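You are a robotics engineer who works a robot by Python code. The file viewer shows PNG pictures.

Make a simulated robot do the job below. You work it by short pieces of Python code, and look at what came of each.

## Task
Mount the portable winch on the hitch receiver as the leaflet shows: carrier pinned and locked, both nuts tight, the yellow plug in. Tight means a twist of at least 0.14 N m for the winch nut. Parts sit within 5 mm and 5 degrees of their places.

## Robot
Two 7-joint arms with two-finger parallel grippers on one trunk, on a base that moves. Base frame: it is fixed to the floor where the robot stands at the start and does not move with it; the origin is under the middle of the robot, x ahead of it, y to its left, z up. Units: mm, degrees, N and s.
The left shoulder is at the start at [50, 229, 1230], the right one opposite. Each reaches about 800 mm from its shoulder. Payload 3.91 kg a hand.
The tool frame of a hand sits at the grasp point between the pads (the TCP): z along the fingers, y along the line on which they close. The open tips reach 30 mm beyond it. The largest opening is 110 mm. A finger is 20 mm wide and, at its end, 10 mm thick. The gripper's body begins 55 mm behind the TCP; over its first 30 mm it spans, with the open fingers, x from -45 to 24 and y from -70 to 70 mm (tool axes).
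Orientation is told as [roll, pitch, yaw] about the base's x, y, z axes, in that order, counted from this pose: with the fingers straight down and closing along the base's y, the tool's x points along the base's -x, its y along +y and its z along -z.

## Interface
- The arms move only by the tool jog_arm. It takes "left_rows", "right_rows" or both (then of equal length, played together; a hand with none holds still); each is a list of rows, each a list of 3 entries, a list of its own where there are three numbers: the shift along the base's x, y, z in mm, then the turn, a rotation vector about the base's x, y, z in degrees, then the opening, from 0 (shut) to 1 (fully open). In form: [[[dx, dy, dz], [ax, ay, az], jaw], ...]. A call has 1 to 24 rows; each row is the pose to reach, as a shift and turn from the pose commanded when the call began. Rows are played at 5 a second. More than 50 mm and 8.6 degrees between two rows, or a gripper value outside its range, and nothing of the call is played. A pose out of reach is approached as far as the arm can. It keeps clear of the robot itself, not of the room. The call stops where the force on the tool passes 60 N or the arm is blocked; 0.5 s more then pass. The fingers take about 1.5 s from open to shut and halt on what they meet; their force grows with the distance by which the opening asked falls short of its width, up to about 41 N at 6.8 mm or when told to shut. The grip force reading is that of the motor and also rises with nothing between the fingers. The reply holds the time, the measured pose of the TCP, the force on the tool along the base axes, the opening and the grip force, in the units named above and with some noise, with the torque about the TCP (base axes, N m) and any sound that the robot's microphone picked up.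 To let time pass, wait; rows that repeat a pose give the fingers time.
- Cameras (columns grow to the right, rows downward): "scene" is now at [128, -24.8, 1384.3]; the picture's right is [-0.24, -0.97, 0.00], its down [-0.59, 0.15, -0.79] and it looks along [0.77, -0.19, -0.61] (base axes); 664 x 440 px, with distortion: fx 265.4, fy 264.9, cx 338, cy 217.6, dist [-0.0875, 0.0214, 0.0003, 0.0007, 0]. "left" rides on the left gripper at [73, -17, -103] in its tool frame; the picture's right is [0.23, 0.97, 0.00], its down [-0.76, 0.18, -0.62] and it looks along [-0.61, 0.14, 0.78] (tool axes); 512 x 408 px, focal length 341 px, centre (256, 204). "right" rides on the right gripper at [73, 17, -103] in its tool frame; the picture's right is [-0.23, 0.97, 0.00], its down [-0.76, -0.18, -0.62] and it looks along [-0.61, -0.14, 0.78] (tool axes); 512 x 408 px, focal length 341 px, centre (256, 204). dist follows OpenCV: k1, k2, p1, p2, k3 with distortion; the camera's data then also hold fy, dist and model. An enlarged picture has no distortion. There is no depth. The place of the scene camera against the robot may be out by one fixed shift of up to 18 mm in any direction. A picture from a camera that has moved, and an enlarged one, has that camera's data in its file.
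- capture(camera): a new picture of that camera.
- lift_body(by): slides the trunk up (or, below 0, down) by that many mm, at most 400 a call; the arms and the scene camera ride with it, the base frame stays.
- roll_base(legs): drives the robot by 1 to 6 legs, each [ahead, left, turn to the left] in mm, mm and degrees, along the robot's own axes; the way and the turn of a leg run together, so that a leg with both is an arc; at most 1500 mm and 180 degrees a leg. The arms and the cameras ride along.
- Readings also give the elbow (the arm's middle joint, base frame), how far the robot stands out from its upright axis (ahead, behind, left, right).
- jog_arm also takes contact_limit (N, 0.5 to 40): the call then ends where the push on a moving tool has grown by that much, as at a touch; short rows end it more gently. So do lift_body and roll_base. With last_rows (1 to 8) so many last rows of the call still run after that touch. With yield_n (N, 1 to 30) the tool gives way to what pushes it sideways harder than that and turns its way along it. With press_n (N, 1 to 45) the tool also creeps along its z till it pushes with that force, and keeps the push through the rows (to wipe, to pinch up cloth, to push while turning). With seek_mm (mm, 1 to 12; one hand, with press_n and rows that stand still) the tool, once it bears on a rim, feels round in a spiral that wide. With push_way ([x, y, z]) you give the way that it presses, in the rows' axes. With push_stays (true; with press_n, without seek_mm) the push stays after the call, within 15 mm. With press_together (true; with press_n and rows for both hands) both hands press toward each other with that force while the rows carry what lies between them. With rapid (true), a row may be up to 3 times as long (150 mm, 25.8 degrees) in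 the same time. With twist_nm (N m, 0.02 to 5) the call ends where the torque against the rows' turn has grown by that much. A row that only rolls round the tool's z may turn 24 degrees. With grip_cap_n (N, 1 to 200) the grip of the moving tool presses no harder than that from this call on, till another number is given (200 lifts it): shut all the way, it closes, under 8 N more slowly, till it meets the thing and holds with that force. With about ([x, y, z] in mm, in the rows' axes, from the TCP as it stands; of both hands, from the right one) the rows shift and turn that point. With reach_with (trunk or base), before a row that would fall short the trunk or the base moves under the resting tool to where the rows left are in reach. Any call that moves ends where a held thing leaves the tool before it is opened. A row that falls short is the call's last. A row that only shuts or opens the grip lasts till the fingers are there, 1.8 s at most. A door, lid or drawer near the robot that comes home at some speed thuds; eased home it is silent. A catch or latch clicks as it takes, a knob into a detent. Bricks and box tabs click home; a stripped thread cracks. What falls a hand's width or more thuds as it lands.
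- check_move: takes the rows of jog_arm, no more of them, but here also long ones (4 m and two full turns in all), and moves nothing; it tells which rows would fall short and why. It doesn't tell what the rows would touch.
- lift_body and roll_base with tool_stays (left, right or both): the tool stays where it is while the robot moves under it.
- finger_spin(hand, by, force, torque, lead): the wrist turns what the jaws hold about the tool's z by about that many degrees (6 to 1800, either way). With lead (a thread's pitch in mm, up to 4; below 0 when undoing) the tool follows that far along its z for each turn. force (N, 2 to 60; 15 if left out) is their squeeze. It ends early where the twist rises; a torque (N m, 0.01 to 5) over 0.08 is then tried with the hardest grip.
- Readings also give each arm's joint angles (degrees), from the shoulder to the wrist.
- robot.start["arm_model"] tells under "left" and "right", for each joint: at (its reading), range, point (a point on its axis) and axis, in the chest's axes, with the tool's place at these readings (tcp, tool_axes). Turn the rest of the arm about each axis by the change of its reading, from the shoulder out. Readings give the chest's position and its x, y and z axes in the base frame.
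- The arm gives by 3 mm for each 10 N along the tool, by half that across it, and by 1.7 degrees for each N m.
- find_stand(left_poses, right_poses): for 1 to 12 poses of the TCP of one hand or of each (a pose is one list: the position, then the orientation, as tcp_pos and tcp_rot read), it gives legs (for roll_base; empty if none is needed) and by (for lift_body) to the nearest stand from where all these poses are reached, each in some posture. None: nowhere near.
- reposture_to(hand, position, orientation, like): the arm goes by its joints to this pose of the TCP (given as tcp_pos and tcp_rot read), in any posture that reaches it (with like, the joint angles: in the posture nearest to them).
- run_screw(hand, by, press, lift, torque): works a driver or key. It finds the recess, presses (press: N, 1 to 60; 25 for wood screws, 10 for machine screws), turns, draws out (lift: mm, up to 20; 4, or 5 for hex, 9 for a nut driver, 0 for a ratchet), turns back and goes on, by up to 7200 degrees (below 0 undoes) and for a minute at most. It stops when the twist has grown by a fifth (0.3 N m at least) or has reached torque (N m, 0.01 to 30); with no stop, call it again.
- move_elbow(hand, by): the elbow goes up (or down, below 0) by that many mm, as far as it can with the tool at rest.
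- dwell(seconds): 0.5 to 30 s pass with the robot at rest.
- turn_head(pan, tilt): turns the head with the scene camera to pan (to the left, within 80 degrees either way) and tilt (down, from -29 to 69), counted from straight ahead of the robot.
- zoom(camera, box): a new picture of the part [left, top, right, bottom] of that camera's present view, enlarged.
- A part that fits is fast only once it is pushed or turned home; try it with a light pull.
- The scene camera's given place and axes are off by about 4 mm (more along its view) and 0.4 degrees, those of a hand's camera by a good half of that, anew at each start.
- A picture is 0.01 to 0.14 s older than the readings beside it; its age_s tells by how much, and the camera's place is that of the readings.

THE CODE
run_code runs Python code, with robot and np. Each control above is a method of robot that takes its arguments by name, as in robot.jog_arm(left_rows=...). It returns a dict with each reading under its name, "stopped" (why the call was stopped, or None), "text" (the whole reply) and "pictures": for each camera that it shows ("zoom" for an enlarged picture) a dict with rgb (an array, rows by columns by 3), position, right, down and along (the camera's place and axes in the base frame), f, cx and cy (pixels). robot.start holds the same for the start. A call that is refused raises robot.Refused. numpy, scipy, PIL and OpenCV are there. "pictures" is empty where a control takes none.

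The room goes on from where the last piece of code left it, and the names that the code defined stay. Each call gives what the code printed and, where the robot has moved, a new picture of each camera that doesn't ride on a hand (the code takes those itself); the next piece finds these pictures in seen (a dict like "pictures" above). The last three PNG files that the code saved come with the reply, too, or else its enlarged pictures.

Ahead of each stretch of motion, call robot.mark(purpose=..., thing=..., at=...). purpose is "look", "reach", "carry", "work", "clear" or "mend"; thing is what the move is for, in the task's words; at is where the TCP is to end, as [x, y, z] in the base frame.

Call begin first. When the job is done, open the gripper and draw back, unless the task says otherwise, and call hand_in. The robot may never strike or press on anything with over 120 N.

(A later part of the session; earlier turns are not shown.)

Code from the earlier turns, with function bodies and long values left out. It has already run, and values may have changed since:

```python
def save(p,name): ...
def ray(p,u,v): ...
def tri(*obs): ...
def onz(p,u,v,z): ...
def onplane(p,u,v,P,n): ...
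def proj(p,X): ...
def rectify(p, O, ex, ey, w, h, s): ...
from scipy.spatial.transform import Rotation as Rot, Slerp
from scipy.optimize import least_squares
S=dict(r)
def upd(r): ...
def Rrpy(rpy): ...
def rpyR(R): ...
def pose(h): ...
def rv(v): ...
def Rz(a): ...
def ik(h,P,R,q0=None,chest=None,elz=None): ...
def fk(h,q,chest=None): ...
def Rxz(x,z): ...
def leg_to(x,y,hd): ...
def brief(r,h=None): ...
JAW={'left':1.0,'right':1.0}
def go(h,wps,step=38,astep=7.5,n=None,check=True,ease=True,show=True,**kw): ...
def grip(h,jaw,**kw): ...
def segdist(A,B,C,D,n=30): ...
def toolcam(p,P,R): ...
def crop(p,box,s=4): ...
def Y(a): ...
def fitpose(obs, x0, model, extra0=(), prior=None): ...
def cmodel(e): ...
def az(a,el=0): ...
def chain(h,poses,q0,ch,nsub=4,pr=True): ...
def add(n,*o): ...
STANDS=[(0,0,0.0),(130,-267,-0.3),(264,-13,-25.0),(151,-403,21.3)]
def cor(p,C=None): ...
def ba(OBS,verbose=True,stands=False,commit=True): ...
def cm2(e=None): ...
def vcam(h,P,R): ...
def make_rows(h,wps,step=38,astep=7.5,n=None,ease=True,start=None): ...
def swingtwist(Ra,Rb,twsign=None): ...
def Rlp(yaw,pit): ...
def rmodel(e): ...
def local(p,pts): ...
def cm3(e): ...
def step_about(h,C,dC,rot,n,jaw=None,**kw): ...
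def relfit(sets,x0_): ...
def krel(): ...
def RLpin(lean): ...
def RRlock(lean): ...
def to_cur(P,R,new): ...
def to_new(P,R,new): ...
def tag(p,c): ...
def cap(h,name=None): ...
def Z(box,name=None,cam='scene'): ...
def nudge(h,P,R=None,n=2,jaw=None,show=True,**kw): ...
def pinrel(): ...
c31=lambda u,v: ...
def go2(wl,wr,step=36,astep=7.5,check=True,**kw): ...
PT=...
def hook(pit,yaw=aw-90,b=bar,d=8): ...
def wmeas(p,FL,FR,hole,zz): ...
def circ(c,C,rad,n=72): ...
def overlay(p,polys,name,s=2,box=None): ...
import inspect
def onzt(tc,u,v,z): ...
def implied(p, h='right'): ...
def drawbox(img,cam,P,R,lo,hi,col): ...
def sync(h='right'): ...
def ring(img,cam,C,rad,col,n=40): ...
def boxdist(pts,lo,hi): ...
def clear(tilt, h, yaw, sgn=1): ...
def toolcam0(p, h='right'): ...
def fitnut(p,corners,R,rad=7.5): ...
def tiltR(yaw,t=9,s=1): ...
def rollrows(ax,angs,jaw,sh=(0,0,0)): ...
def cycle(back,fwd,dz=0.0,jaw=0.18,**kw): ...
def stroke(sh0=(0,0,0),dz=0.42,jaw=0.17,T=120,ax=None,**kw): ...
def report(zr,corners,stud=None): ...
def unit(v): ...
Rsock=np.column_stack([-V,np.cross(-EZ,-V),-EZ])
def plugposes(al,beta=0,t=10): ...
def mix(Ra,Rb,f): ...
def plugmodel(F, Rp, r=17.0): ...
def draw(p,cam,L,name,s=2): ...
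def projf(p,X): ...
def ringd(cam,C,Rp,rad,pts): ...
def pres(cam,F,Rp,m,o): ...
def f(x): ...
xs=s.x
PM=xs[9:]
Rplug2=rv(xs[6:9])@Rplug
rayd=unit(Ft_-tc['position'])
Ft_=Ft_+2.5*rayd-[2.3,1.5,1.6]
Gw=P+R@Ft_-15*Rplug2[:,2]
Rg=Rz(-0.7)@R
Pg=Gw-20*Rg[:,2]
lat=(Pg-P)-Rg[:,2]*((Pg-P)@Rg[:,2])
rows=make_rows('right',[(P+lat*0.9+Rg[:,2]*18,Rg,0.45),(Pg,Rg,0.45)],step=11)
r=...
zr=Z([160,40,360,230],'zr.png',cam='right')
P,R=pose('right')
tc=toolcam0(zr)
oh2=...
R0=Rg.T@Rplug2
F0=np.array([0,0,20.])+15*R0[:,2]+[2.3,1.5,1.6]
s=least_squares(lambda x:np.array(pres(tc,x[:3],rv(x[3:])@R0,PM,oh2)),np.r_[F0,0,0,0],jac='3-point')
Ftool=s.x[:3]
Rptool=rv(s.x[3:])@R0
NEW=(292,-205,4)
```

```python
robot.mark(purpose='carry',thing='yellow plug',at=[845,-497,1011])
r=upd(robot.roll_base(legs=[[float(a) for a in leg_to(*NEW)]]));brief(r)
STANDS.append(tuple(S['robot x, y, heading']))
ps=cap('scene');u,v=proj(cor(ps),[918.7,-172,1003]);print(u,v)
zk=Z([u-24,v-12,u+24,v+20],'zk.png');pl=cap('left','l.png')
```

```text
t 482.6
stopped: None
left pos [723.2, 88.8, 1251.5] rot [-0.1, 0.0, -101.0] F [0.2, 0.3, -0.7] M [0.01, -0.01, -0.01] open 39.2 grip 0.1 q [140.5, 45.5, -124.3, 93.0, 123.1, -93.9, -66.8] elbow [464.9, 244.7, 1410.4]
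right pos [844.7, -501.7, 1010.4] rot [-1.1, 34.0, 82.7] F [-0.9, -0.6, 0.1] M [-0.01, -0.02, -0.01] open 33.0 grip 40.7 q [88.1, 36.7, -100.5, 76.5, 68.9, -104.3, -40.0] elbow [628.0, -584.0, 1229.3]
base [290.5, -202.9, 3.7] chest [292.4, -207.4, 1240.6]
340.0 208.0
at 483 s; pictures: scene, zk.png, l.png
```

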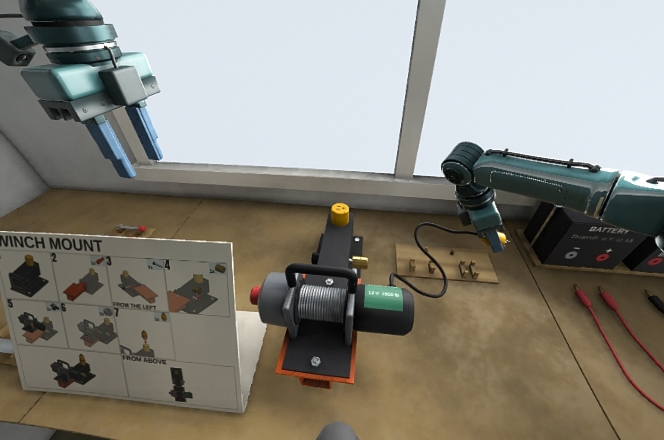

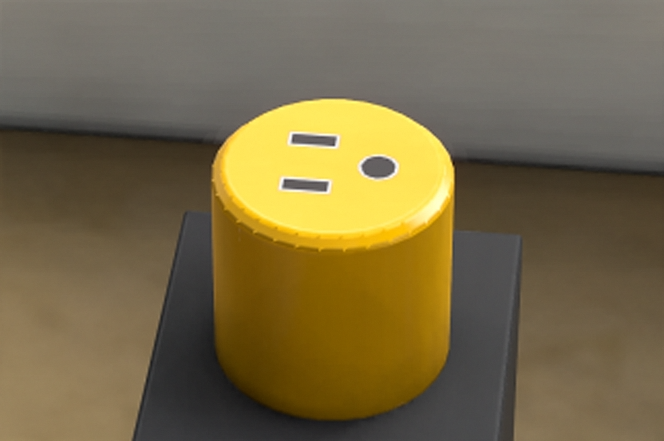

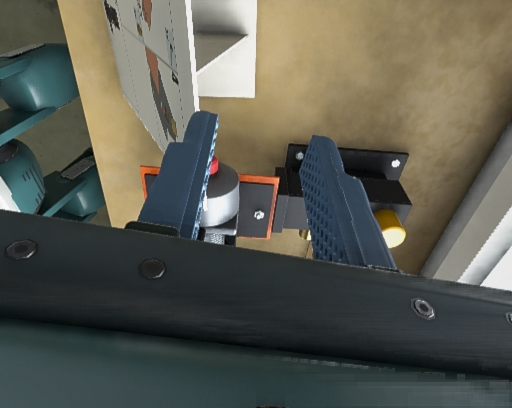

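```python
ck=cor(zk);cl=cor(pl);cs=cor(ps)
for n,uv in [('G',(378,167)),('S1',(305,185)),('S2',(313,140))]: print(n,onz(ck,*uv,1003),PT['sock'+n])
zl1=Z([150,220,330,425],'zl1.png');zl2=Z([90,0,330,240],'zl2.png',cam='left')
```

```text
G [ 918.7 -179.9 1003. ] [ 917.9 -180.4 1003.2]
S1 [ 913.1 -167.6 1003. ] [ 912.4 -168.  1003.1]
S2 [ 925.7 -168.3 1003. ] [ 925.2 -168.8 1003. ]
at 483 s; pictures: zl1.png, zl2.png
```

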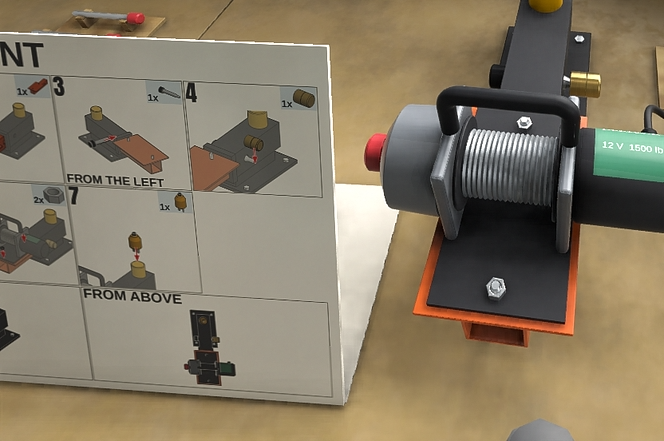

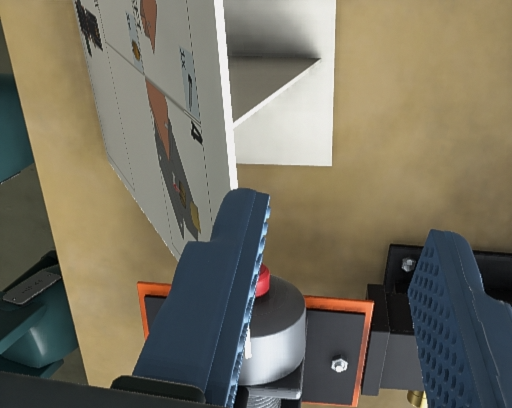

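```python
P,R=pose('right')
Rh=Rsock@Rptool.T;SK=np.array([919.6,-173.0,1005.3]);Ph=SK+[0,0,42]-Rh@Ftool;print(Ph,rpyR(Rh),np.degrees(Rot.from_matrix(Rh@R.T).magnitude()))
w=[((855,-440,1062),mix(R,Rh,0.2),0),((880,-320,1105),mix(R,Rh,0.58),0),((903,-205,1105),mix(R,Rh,0.9),0),(Ph+[0,0,14],Rh,0),(Ph,Rh,0)]
for a,b,_ in w: print(np.round(a),(b@Rptool[:,2]).round(2),b[:,2].round(2),b[:,0].round(2))
rows=make_rows('right',w,step=34);print(len(rows));print(robot.check_move(right_rows=rows)['text'])
q=chain('right',[(a,b) for a,b,_ in w]+[(Ph-[0,0,42],Rh)],S['right_joint angles'],None)
```

```text
[ 908.59614777 -168.21452112 1077.91926409] [141.50695315  14.53724526  14.55933173] 175.00138429774586
[ 855 -440 1062] [0.93 0.15 0.32] [0.51 0.73 0.45] [ 0.83 -0.56 -0.02]
[ 880 -320 1105] [ 0.81 -0.37 -0.46] [0.99 0.01 0.14] [ 0.12 -0.53 -0.84]
[ 903 -205 1105] [ 0.2  -0.17 -0.97] [ 0.77 -0.33 -0.54] [-0.53  0.12 -0.84]
[ 909. -168. 1092.] [ 0. -0. -1.] [ 0.6  -0.32 -0.73] [-0.64  0.36 -0.68]
[ 909. -168. 1078.] [ 0. -0. -1.] [ 0.6  -0.32 -0.73] [-0.64  0.36 -0.68]
24
right hand would fall short: row 6, 7, 8, 9, 10, 11, 12, 13, 14, 15, 16, 17, 18, 19, 20, 21, 22, 23, 24 (row 6: joint 6 at its end (1 is at the shoulder); short by 5.0 mm and 2.0 degrees; the last pose is in reach with the trunk moved by -100.0 mm; with reach_with the robot looks for a place from which the rows are in reach)
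   r [ 855. -440. 1062.] [ 53.  58. -86.  77.  47.  64. -61.] err 0 el [ 520. -675. 1133.] marg 51.0
   r [ 880. -320. 1105.] [  49.   38.  -71.  109.  140.   68. -121.] err 0 el [ 566. -594. 1077.] marg 24.0
   r [ 903. -205. 1105.] [  56.   -4.  -49.   79.  164.  101. -121.] err 0 el [ 618. -377. 1081.] marg 0.0
   r [ 909. -168. 1092.] [  60.  -17.  -37.   62.  164.  102. -116.] err 0 el [ 612. -313. 1109.] marg 0.0
   r [ 909. -168. 1078.] [  59.  -17.  -37.   61.  163.  101. -115.] err 0 el [ 609. -314. 1102.] marg 1.0
   r [ 909. -168. 1036.] [  55.  -16.  -39.   60.  163.   97. -113.] err 0 el [ 600. -318. 1084.] marg 1.0
at 483 s; pictures: scene
```

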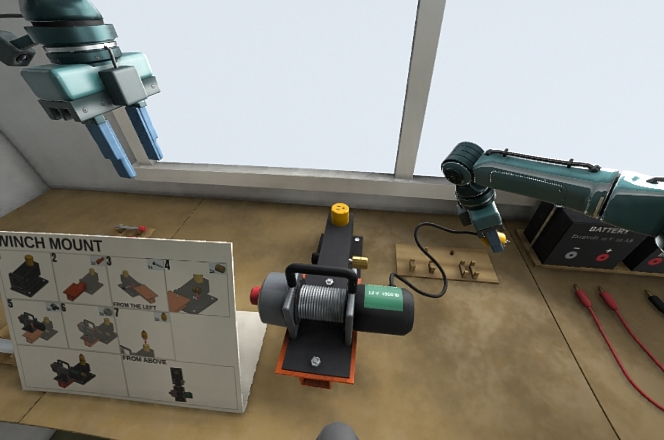

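```python
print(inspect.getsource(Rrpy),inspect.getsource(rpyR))
R0=np.diag([-1.,1,-1])
P,R=pose('right');print(R.round(2),rpyR(R),Y(0))
Ph=SK+[0,0,42]-Rh@Ftool;print(Ph,rpyR(Rh),np.degrees(Rot.from_matrix(Rh@R.T).magnitude()))
w=[((855,-440,1062),mix(R,Rh,0.2),0),((880,-320,1105),mix(R,Rh,0.58),0),((903,-205,1105),mix(R,Rh,0.9),0),(Ph+[0,0,14],Rh,0),(Ph,Rh,0)]
for a,b,_ in w: print(np.round(a),(b@Rptool[:,2]).round(2),b[:,2].round(2),b[:,0].round(2))
rows=make_rows('right',w,step=34);print(len(rows));print(robot.check_move(right_rows=rows)['text'])
q=chain('right',[(a,b) for a,b,_ in w]+[(Ph-[0,0,42],Rh)],S['right_joint angles'],None)
```

```text
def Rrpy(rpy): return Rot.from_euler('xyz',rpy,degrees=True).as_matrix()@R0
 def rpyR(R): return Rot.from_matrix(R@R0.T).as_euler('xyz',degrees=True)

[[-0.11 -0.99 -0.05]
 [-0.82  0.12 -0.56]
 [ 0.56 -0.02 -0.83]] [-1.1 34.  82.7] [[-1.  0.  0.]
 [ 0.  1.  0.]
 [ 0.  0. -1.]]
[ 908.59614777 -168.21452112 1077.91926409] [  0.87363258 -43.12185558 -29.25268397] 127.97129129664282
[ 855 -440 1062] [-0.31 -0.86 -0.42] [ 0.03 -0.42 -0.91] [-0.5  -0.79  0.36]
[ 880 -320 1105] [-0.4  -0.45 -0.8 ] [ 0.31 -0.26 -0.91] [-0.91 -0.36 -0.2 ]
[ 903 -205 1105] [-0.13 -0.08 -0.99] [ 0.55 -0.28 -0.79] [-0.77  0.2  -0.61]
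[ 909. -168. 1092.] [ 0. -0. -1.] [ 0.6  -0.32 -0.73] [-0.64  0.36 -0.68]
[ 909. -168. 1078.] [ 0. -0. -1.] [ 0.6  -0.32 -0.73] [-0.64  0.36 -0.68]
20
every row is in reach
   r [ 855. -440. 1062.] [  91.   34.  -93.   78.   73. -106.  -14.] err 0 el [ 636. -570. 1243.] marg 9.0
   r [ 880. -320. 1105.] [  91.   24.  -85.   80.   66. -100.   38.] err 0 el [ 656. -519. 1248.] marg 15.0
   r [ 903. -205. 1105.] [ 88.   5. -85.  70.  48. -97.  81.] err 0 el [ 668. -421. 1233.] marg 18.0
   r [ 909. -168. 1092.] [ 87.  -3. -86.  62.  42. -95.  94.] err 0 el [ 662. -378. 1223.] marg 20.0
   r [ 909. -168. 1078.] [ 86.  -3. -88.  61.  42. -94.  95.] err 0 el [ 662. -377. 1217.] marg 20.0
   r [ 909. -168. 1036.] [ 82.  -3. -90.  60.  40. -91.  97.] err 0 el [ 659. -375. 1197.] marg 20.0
at 483 s; pictures: scene
```

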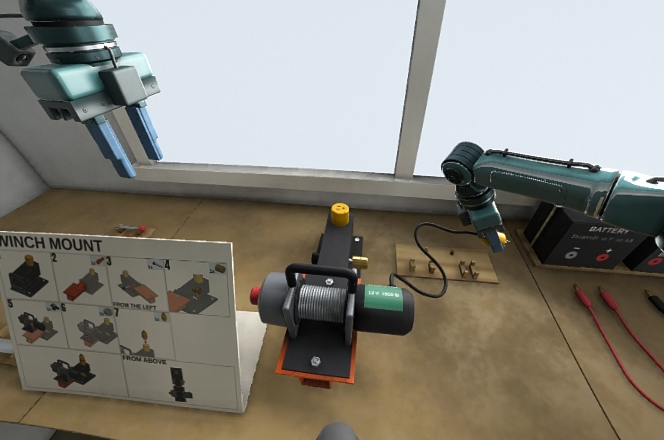

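```python
robot.mark(purpose='carry',thing='yellow plug',at=[float(a) for a in Ph])
r=go('right',w,step=34)
pr=cap('right','r.png');zr=Z([160,0,360,190],'zr.png',cam='right');zk=Z([300,165,390,235],'zk.png')
```

```text
20 rows
t 487.1
stopped: None
right pos [909.1, -168.5, 1078.2] rot [0.7, -43.4, -28.9] F [0.4, -0.7, -0.7] M [-0.06, 0.01, 0.0] open 32.9 grip 40.7 q [85.2, -2.5, -87.1, 61.9, 41.2, -94.4, 94.6] elbow [662.0, -378.4, 1217.8]
right joints allow a turn about the tool's z of: [110.0, -270.0]
base [290.6, -202.5, 3.6] chest [292.7, -206.7, 1241.0]
at 487 s; pictures: scene, r.png, zr.png, zk.png
```

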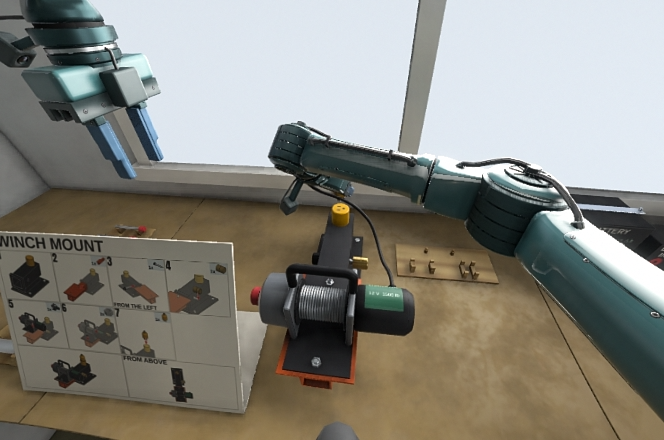

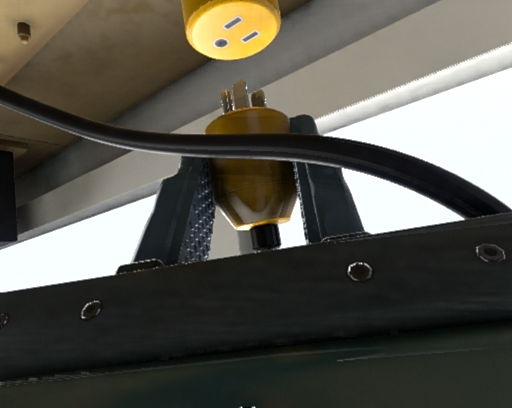

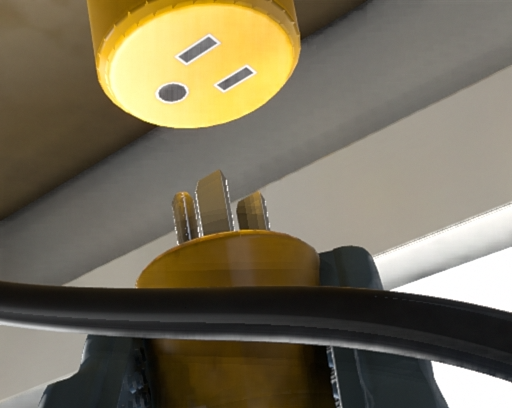

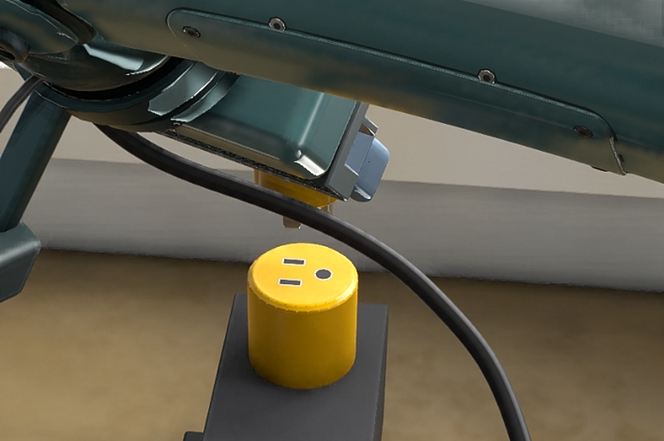

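```python
P,R=pose('right');tc=toolcam0(zr)
oh3=dict(face=[(137,285),(152,262),(190,241),(240,231),(285,235),(314,250)],A1=(220,170),A2=(196,182),B1=(259,192),B2=(237,203),G=(183,196))
s_=least_squares(lambda x:np.array(pres(tc,x[:3],rv(x[3:])@Rptool,PM,oh3)+list((x[:3]-Ftool)*0.3)+list(x[3:]*0.1)),np.r_[Ftool,0,0,0],jac='3-point');print('plug',s_.x.round(1),np.sqrt(np.mean(s_.fun**2)).round(2))
ck=cor(zk)
# socket size from the scene zoom
rim=[(249,275),(262,252),(300,243),(345,257),(358,280)]
C_=np.array([919.2,-171.9,1003]);print('scene G',onz(ck,323,274,1003),onz(ck,291,283,1003),onz(ck,294,262,1003),'dia',np.linalg.norm(onz(ck,248,280,1001.5)-onz(ck,358,285,1001.5)))
def fitsock(tc,R,o,x0):
    def f_(x):
        Rs=R.T@Rz(x[3])@Rsock;e=[];sc=np.linalg.norm(x[:3]-tc['position'])/tc['f']
        for k,l in dict(G=(8,0,0),S1=(-3.9,6.35,0),S2=(-3.9,-6.35,0)).items():
            if k in o: e+=list(projf(tc,x[:3]+Rs@np.array(l))[0]-o[k])
        e+=ringd(tc,x[:3]+1.5*Rs[:,2],Rs,x[4],o['rim'])
        return np.r_[np.array(e)*sc,(x[4]-SKR)*2]
    s=least_squares(f_,np.r_[x0,0,SKR],jac='3-point');return s.x,np.sqrt(np.mean(s.fun**2))
SKR=np.linalg.norm(onz(ck,248,280,1001.5)-onz(ck,358,285,1001.5))/2
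xk,e=fitsock(tc,R,dict(G=(172,92),S1=(198,50),S2=(236,78),rim=[(97,72),(110,97),(140,119),(185,128),(235,121),(275,97),(297,62),(300,45)]),R.T@(SK-P));print(xk.round(1),e)
print('socket - face (world)',(R@(xk[:3]-Ftool)).round(1),'socket world',(P+R@xk[:3]).round(1))
print('plug axes in world',(R@Rptool).round(3))
pl=cap('left','l.png')
```

```text
plug [12.   0.6 30.9 -1.1 -0.6 -1.3] 0.15
scene G [ 918.5 -180.  1003. ] [ 912.4 -168.2 1003. ] [ 925.3 -168.6 1003. ] dia 41.60769159662672
[41.6  1.9 62.  -0.5 20.8] 0.22537154121680614
socket - face (world) [  1.    1.2 -43.1] socket world [ 921.2 -172.2 1004.5]
plug axes in world [[-0.053 -0.999  0.003]
 [-0.999  0.053 -0.004]
 [ 0.004 -0.003 -1.   ]]
at 487 s; pictures: l.png
```

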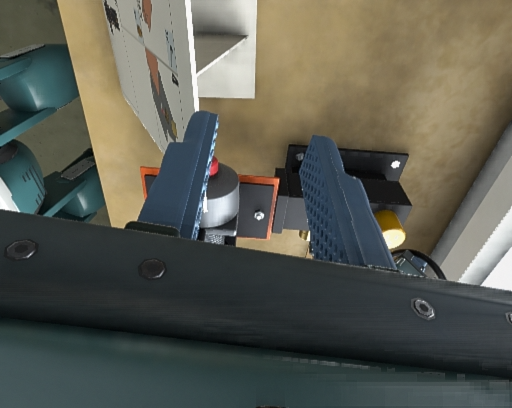

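```python
robot.mark(purpose='carry',thing='yellow plug',at=[float(a) for a in P+[1,1.2,-20]])
rows=[[[1.0*min(1,2*f),1.2*min(1,2*f),-20*f],[0,0,0],0] for f in (0.2,0.5,0.8,1.0)]
r=upd(robot.jog_arm(right_rows=rows,contact_limit=5));brief(r,'right')
zr=Z([185,35,315,139],'zr.png',cam='right');zk=Z([320,190,362,218],'zk.png');zl=Z([350,190,470,290],'zl.png',cam='left')
```

```text
t 488.6
stopped: None
right pos [909.8, -166.8, 1058.6] rot [0.7, -43.3, -28.9] F [0.0, -0.1, -1.4] M [0.01, 0.02, 0.02] open 32.9 grip 40.8 q [83.3, -3.0, -87.9, 60.6, 39.9, -92.7, 95.3] elbow [662.9, -376.3, 1203.9]
right joints allow a turn about the tool's z of: [110.0, -280.0]
base [290.6, -202.5, 3.6] chest [292.6, -206.8, 1240.9]
at 489 s; pictures: scene, zr.png, zk.png, zl.png
```

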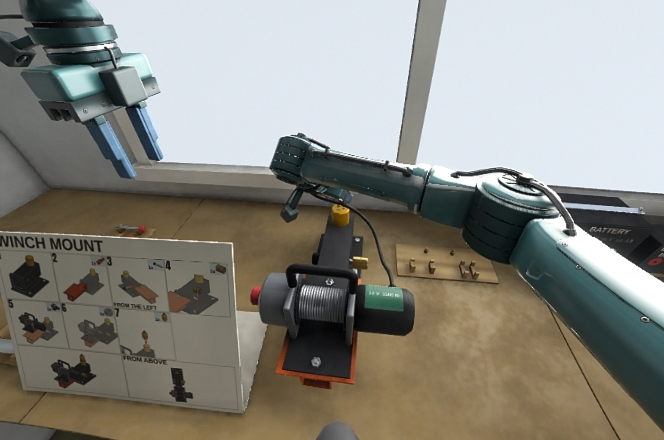

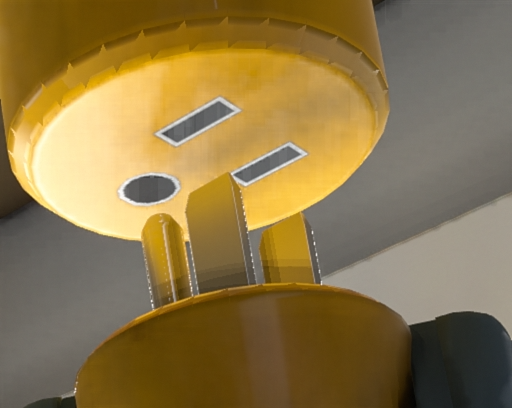

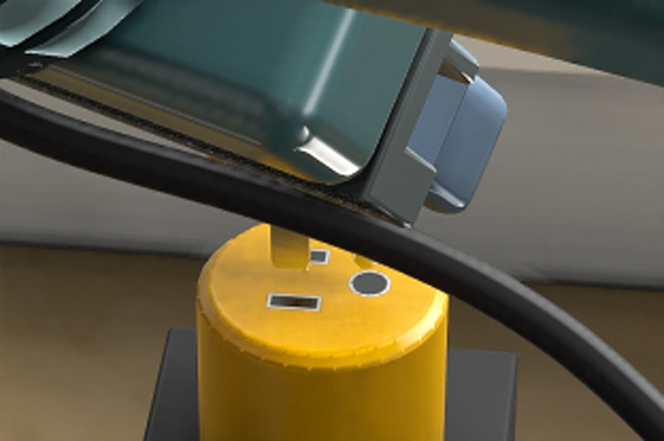

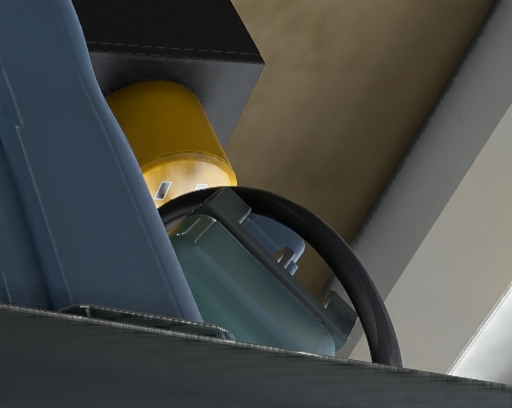

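```python
P,R=pose('right');tc=toolcam0(zr);ck=cor(zk)
tw=dict(tc);tw['position']=P+R@tc['position']
for k in('right','down','along'): tw[k]=R@tc[k]
def disp(obs):
    A=[];b=[]
    for cam,a,h,X in obs:
        dist=(X-cam['position'])@cam['along'];J=np.array([(projf(cam,X+e)-projf(cam,X-e))[0]/2 for e in np.eye(3)]).T
        A.append(J*dist/cam['f']);b.append((np.array(h)-a)*dist/cam['f'])
    A=np.vstack(A);b=np.concatenate(b);d=np.linalg.lstsq(A,b,rcond=None)[0];return d.round(2),(A@d-b).round(2)
Xs=np.array([914.5,-168,1005.]);Xg=np.array([920.5,-180,1005.])
print('blade',disp([(tw,(208,184.5),(198,122),Xs),(ck,(290,267),(294,302),Xs)]))
print('pin',disp([(tw,(160,219),(149,188),Xg),(ck,(365,262),(369,284),Xg)]))
for nm,a,h,X,dz in [('A',(208,184.5),(198,122),Xs,-7),('B',(283,222),(269,163),Xs+[12.7,0,0],-7),('G',(160,219),(149,188),Xg,-3.2)]:
    print(nm,(projf(tw,X)-projf(tw,X-[0,0,dz]))[0].round(1),np.array(h)-a)
```

```text
blade (array([ 0.8 , -0.6 , -7.87]), array([-0.05, -0.07, -0.  , -0.09]))
pin (array([-0.3 , -0.72, -4.2 ]), array([-0.08, -0.12, -0.  , -0.15]))
A [-10.1 -61.4] [-10.  -62.5]
B [-10.  -57.6] [-14 -59]
G [ -4.1 -26. ] [-11 -31]
at 489 s; pictures: none, as the robot has not moved
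```

```python
robot.mark(purpose='work',thing='yellow plug',at=[float(a) for a in P+[0.4,-0.6,-24.4]])
ab=[float(a) for a in R@(Ftool-[2.3,1.5,1.6])]
rows=[[[0.4,-0.6,-d],[0,0,-0.8],0] for d in (1.5,3,4.5,6,7.5,9,10.5,12.5,14.5,16.5,18.5,20.5,22,23.5,25,26.5)]
r=upd(robot.jog_arm(right_rows=rows,contact_limit=10,about=ab));brief(r,'right')
zr=Z([175,45,325,165],'zr.png',cam='right');zk=Z([315,188,369,224],'zk.png')
```

```text
t 491.8
stopped: stopped in row 14 (right hand): the force on the tool changed by as much as was asked; the commanded pose now lies on the row's line, as far along as the tool got
right pos [910.4, -168.2, 1043.3] rot [0.5, -43.0, -30.0] F [-0.4, 0.0, -2.7] M [0.02, 0.09, -0.05] open 32.9 grip 41.2 q [81.5, -3.8, -88.1, 58.8, 38.6, -92.1, 96.2] elbow [658.3, -370.0, 1195.5]
right joints allow a turn about the tool's z of: [100.0, -280.0]
stopped in row 14 (right hand): the force on the tool changed by as much as was asked; the commanded pose now lies on the row's line, as far along as the tool got
base [290.6, -202.5, 3.6] chest [292.5, -206.8, 1240.7]
at 492 s; pictures: scene, zr.png, zk.png
```

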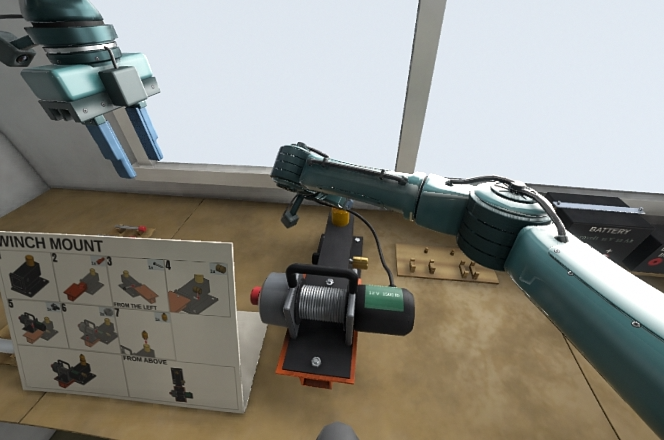

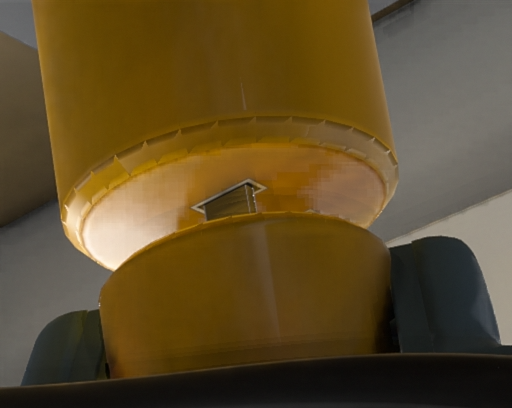

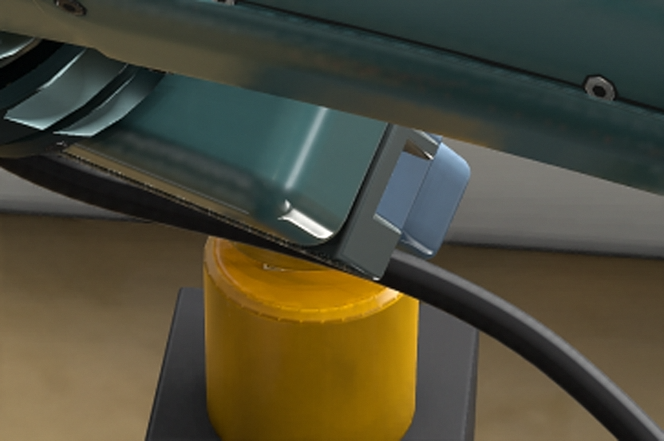

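```python
P,R=pose('right')
robot.mark(purpose='work',thing='yellow plug',at=[float(a) for a in P+[0,0,-9]])
rows=[[[0,0,-d],[0,0,0],0] for d in (2,4,6,8,9.5,11,12.2,13.4,14.6,15.8,17,18)]
r=upd(robot.jog_arm(right_rows=rows,contact_limit=28));brief(r,'right')
zr=Z([175,45,325,165],'zr.png',cam='right');zk=Z([315,188,369,224],'zk.png')
```

```text
t 494.7
stopped: None
right pos [908.9, -167.0, 1037.7] rot [1.1, -44.0, -30.4] F [0.9, -1.8, 20.3] M [-0.17, -0.01, -0.15] open 32.9 grip 40.9 q [80.6, -4.0, -88.4, 58.6, 37.1, -91.6, 96.9] elbow [660.5, -371.3, 1192.2]
right joints allow a turn about the tool's z of: [100.0, -280.0]
base [290.6, -202.5, 3.6] chest [290.0, -206.8, 1240.6]
at 495 s; pictures: scene, zr.png, zk.png
```

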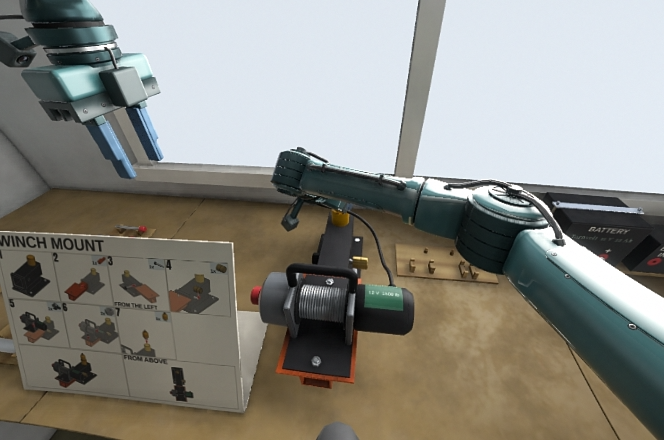

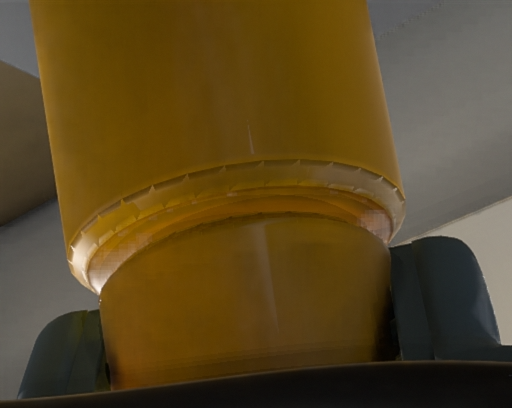

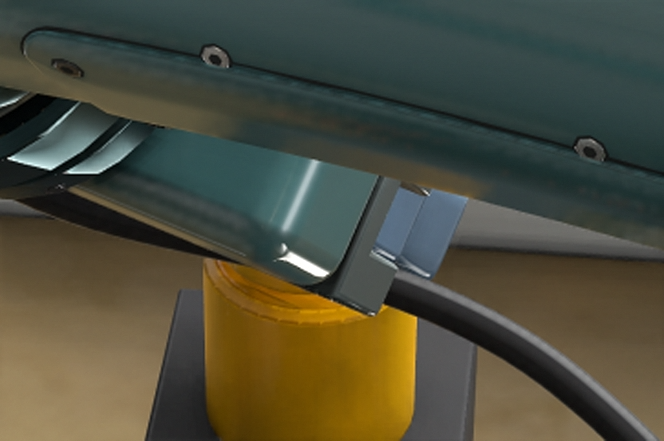

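```python
def gapfit(zr,rim,face):
    P,R=pose('right');tc=toolcam0(zr)
    Rp=R.T@Rsock
    sp=least_squares(lambda x:np.r_[np.array(ringd(tc,x-0.5*Rp[:,2],Rp,PM[0]-0.3,face))*0.125,(x-Ftool)*0.3],Ftool,jac='3-point')
    sk=least_squares(lambda x:np.array(ringd(tc,sp.x+Rp@[0,x[1],x[0]+1.5],Rp,20.8,rim))*0.125,[3,0],jac='3-point')
    print('face',sp.x.round(1),'gap, side',sk.x.round(1),np.abs(sk.fun).max().round(2))
gapfit(zr,[(67,255),(100,208),(150,181),(210,164),(270,158),(330,161),(375,173),(402,193)],[(101,292),(130,258),(180,230),(250,214),(320,215),(370,230),(388,245)])
```

```text
face [12.5  0.8 30.7] gap, side [2.9 0.5] 0.37
at 495 s; pictures: none, as the robot has not moved
```

```python
robot.mark(purpose='work',thing='yellow plug',at=[909,-167,1034.6])
rows=[[[0,0,-d],[0,0,0],0] for d in (1.5,3,4.5,6,7,7,7)]
r=upd(robot.jog_arm(right_rows=rows));brief(r,'right');print(r.get('right_mean force'))
zr=Z([175,45,325,165],'zr.png',cam='right');zl=Z([350,190,470,290],'zl.png',cam='left')
```

```text
t 496.2
stopped: None
right pos [909.6, -167.5, 1035.1] rot [0.8, -44.3, -30.2] F [-2.1, -1.9, 30.0] M [-0.34, 0.09, -0.17] open 32.9 grip 40.9 q [80.3, -4.4, -88.5, 57.8, 36.7, -91.4, 96.7] elbow [656.6, -369.8, 1189.6]
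right joints allow a turn about the tool's z of: [100.0, -280.0]
heard: snap
base [290.6, -202.5, 3.6] chest [289.4, -206.4, 1240.7]
[-1.97, -2.65, 29.9]
at 496 s; pictures: scene, zr.png, zl.png
```

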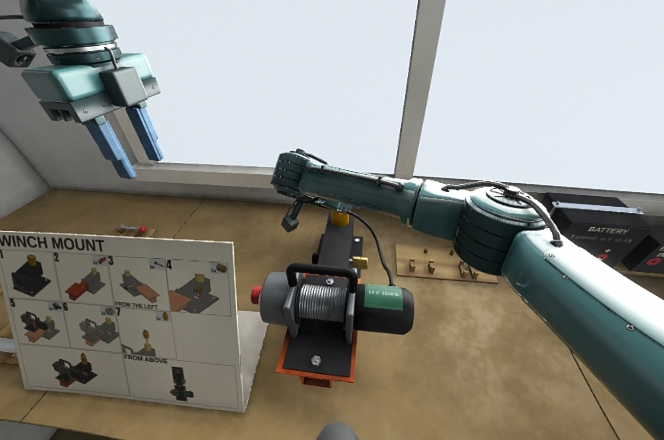

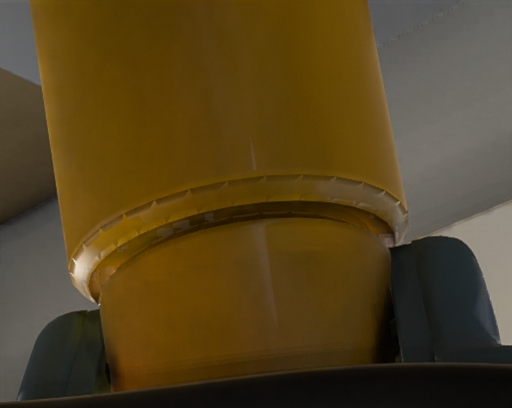

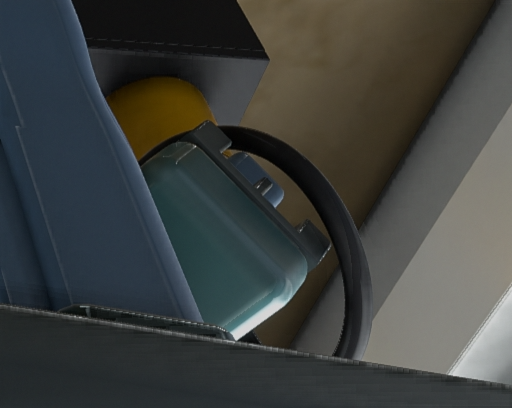

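```python
gapfit(zr,[(69,270),(100,226),(150,199),(210,182),(270,175),(330,177),(380,188),(407,208)],[(101,292),(130,259),(180,232),(250,217),(320,218),(370,232),(388,246)])
robot.mark(purpose='work',thing='yellow plug',at=[909.6,-167.5,1035.5])
rows=[[[0,0,d],[0,0,0],0] for d in (4,8,11,12,12)]
r=upd(robot.jog_arm(right_rows=rows));brief(r,'right')
Fz=r['right_contact_force'][2]
```

```text
face [12.3  0.8 30.6] gap, side [1.4 0.2] 0.51
t 497.4
stopped: None
right pos [910.1, -167.6, 1035.2] rot [0.4, -43.7, -29.9] F [-2.1, -0.5, 8.2] M [-0.29, 0.01, -0.18] open 32.9 grip 40.7 q [80.5, -4.2, -88.1, 58.1, 37.2, -91.8, 96.3] elbow [659.0, -369.5, 1193.7]
right joints allow a turn about the tool's z of: [100.0, -280.0]
base [290.6, -202.5, 3.6] chest [292.2, -206.5, 1241.0]
at 497 s; pictures: scene
```

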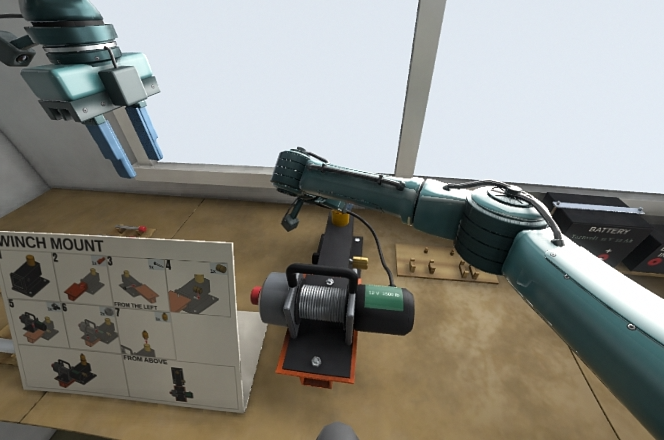

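```python
rows=[[[0,0,d],[0,0,0],0] for d in (2.5,4.6,6,6,6)]
r=upd(robot.jog_arm(right_rows=rows));brief(r,'right');print(r.get('right_mean force'))
zr=Z([175,45,325,165],'zr.png',cam='right')
```

```text
t 498.5
stopped: None
right pos [909.6, -166.8, 1035.3] rot [0.4, -43.2, -29.7] F [0.3, -1.4, 0.1] M [-0.14, 0.01, -0.16] open 32.9 grip 40.9 q [80.5, -4.0, -87.9, 58.4, 37.5, -91.9, 96.2] elbow [656.6, -370.0, 1191.4]
right joints allow a turn about the tool's z of: [100.0, -280.0]
base [290.6, -202.5, 3.6] chest [292.3, -206.8, 1240.9]
[1.07, -1.17, 0.01]
at 499 s; pictures: scene, zr.png
```

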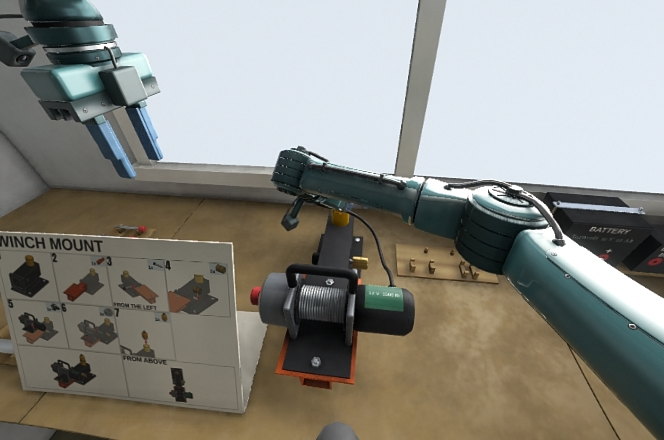

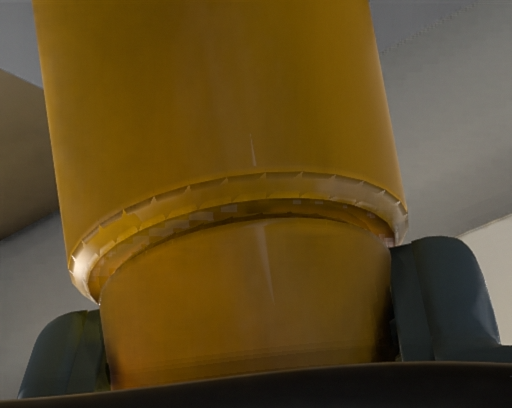

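```python
rows=[[[0,0,d],[0,0,0],0] for d in (1.5,2.8,2.8,2.8)]
r=upd(robot.jog_arm(right_rows=rows));brief(r,'right');print(r.get('right_mean force'))
zr=Z([175,45,325,165],'zr.png',cam='right')
```

```text
t 499.4
stopped: None
right pos [909.9, -167.0, 1035.4] rot [0.5, -42.8, -29.7] F [-1.9, -1.2, -8.4] M [-0.07, 0.15, -0.1] open 32.9 grip 40.7 q [80.6, -3.9, -87.6, 58.5, 37.8, -91.9, 95.9] elbow [660.5, -365.3, 1188.9]
right joints allow a turn about the tool's z of: [100.0, -280.0]
base [290.5, -202.5, 3.6] chest [292.8, -206.8, 1240.9]
[-0.62, -1.38, -7.58]
at 499 s; pictures: scene, zr.png
```

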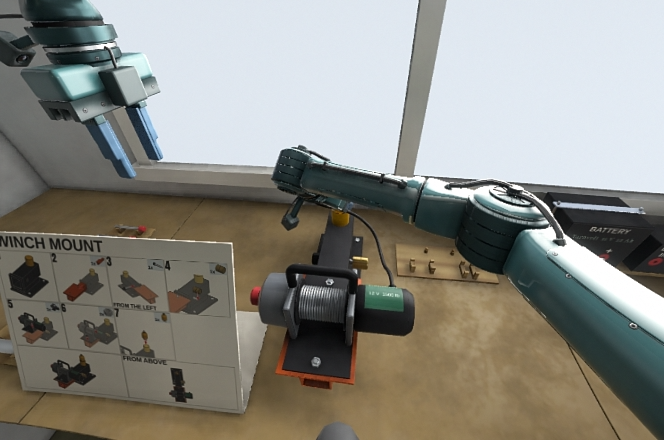

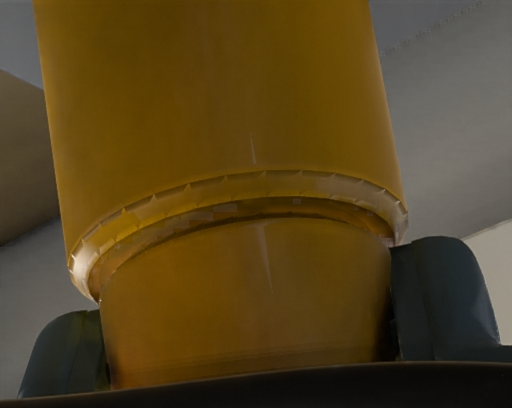

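```python
robot.mark(purpose='clear',thing='yellow plug',at=[909.9,-167,1037])
r=grip('right',0.43)
zr=Z([175,45,325,165],'zr.png',cam='right');pr=cap('right','r.png');zl=Z([350,170,490,290],'zl.png',cam='left')
```

```text
t 500.9
stopped: None
right pos [911.7, -168.4, 1035.6] rot [0.5, -42.7, -29.9] F [-0.3, -1.0, -0.6] M [-0.01, -0.01, -0.01] open 46.9 grip 0.1 q [80.5, -3.9, -87.5, 58.4, 37.7, -91.8, 95.8] elbow [660.5, -365.3, 1188.9]
right joints allow a turn about the tool's z of: [100.0, -280.0]
base [290.5, -202.5, 3.6] chest [292.2, -206.7, 1241.0]
at 501 s; pictures: scene, zr.png, r.png, zl.png
```

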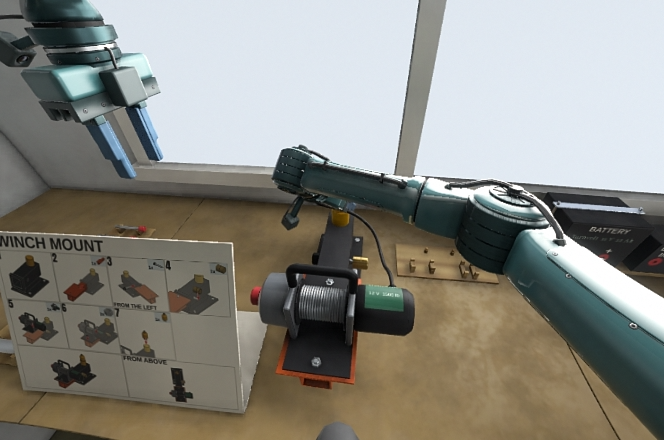

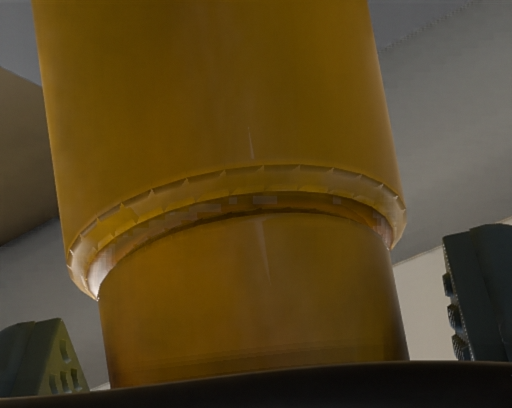

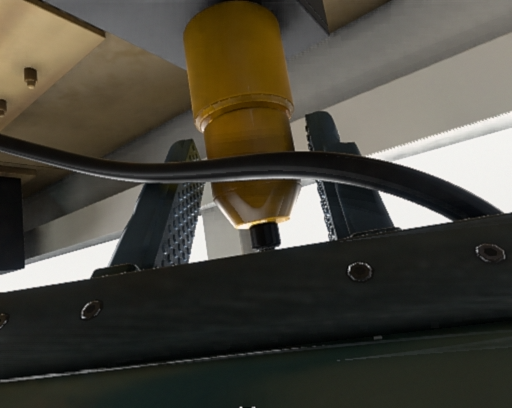

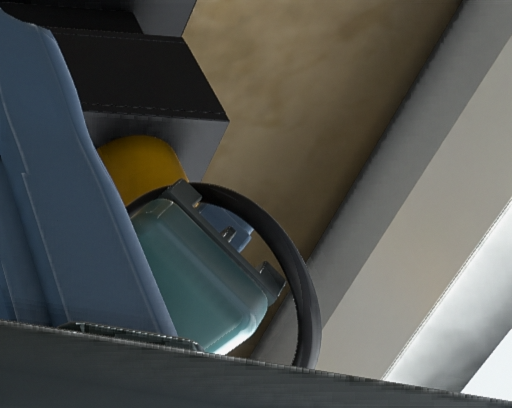

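```python
robot.mark(purpose='work',thing='yellow plug',at=[910.5,-167.6,1038])
s0=[-1.0,0.6,3.5]
rows=[[s0,[0,0,0],0.36],[s0,[0,0,0],0.0]]+[[[s0[0],s0[1],s0[2]-d],[0,0,0],0] for d in (3,6,9,11.5,13.5,15,15,15)]
r=upd(robot.jog_arm(right_rows=rows));JAW['right']=0;brief(r,'right');print(r.get('right_mean force'))
zr=Z([175,45,325,165],'zr.png',cam='right')
```

```text
t 503.1
stopped: None
right pos [908.4, -166.5, 1039.3] rot [1.0, -43.8, -30.0] F [-2.2, -3.6, 21.6] M [-0.21, 0.05, 0.0] open 33.0 grip 40.7 q [80.4, -4.0, -87.3, 58.8, 36.5, -92.1, 96.2] elbow [654.5, -368.9, 1193.1]
right joints allow a turn about the tool's z of: [100.0, -280.0]
base [290.6, -202.5, 3.6] chest [289.5, -206.9, 1241.0]
[-3.03, -3.67, 22.13]
at 503 s; pictures: scene, zr.png
```

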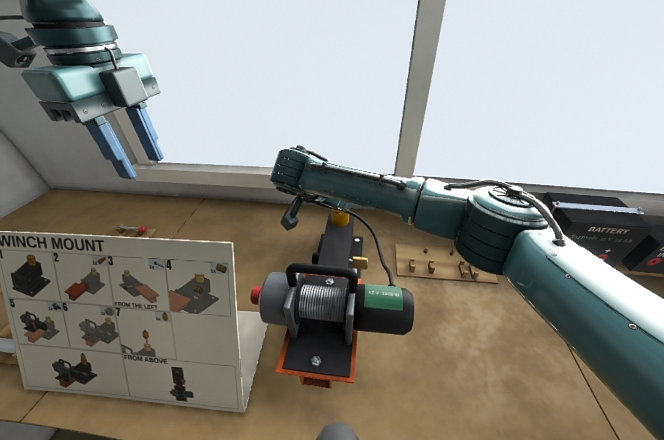

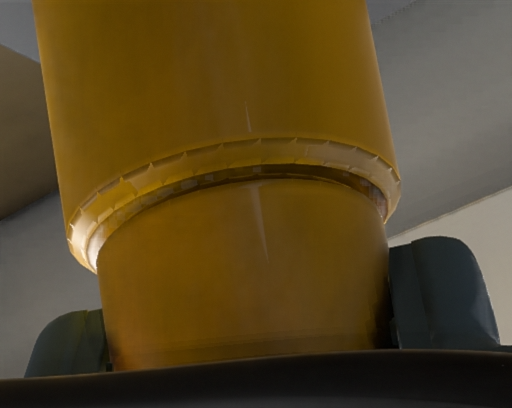

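```python
za=Z([0,215,300,420],'za.png');zb=Z([200,290,290,420],'zb.png');zc=Z([90,0,330,192],'zc.png',cam='left')
```

```text
at 503 s; pictures: za.png, zb.png, zc.png
```

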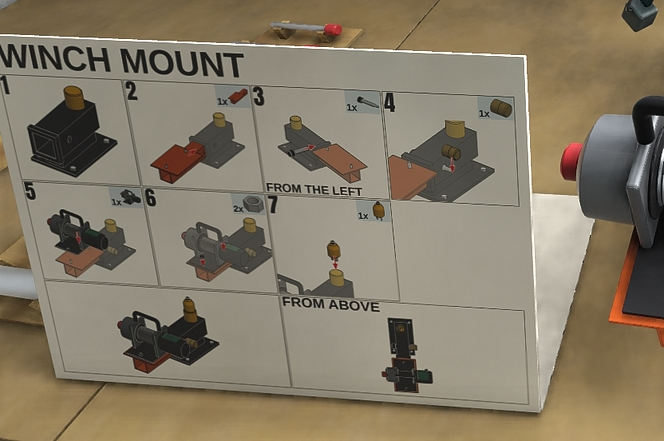

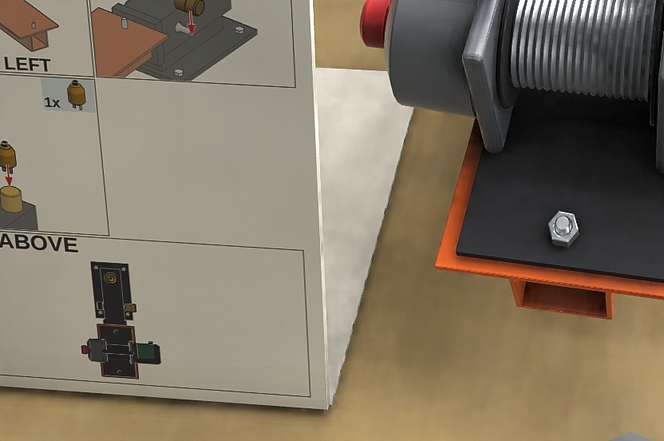

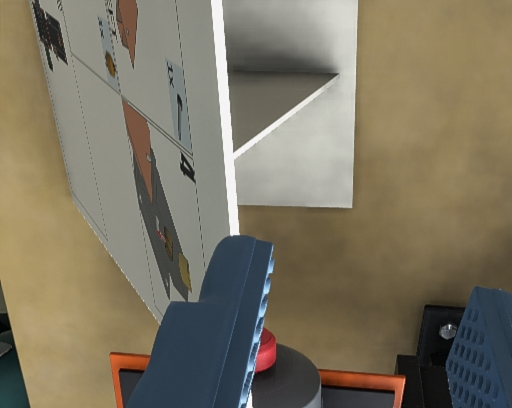

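```python
ca=cor(za);cb=cor(zb);cc=cor(zc)
print('BR',onz(ca,541,411,860),onz(cb,328,408,860),'BL',onz(ca,56,378,862))
print('TR',onz(ca,526,55,1123),'top left part',onz(ca,0,35,1123))
print('left cam top edge',[onz(cc,*uv,1123).tolist() for uv in [(217,0),(234,230)]],'foot corner',onz(cc,352,207,861),'gusset tip',onz(cc,338,74,861))
# top edge by crossing the two cameras' planes
def plane(c,a,b):
    o,d1=ray(c,*a);_,d2=ray(c,*b);n=unit(np.cross(d1,d2));return n,n@o
n1,k1=plane(ca,(526,55),(0,35));n2,k2=plane(cc,(217,0),(234,230))
for y in (-28,180,392): print(y,np.linalg.solve(np.array([n1,n2,[0,1,0]]),[k1,k2,y]).round(1))
gy=onz(cc,338,74,861)[1]
o,d=ray(cc,235,157);print('gusset hyp',(o+d*(gy-o[1])/d[1]).round(1))
print('plate near-left corner',onz(cb,435,264,957.5),onz(cc,110,353,957.5),'side plate foot',onz(cb,495,152,962))
print('nut',onz(cb,563,226,968.3))
```

```text
BR [527.6 -28.6 860. ] [527.2 -27.9 860. ] BL [525.7 393.9 862. ]
TR [ 679.1  -29.9 1123. ] top left part [ 677.9  375.4 1123. ]
left cam top edge [[679.4, 131.6, 1123.0], [679.0, 65.9, 1123.0]] foot corner [720.2 -28.3 861. ] gusset tip [709.3  56.1 861. ]
-28 [ 678.5  -28.  1123.6]
180 [ 679.5  180.  1121.9]
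392 [ 680.5  392.  1120.2]
gusset hyp [ 665.7   56.1 1020.9]
plate near-left corner [566.4 -91.2 957.5] [566.9 -90.3 957.5] side plate foot [ 619.9 -111.   962. ]
nut [ 583.  -152.1  968.3]
at 503 s; pictures: none, as the robot has not moved
```

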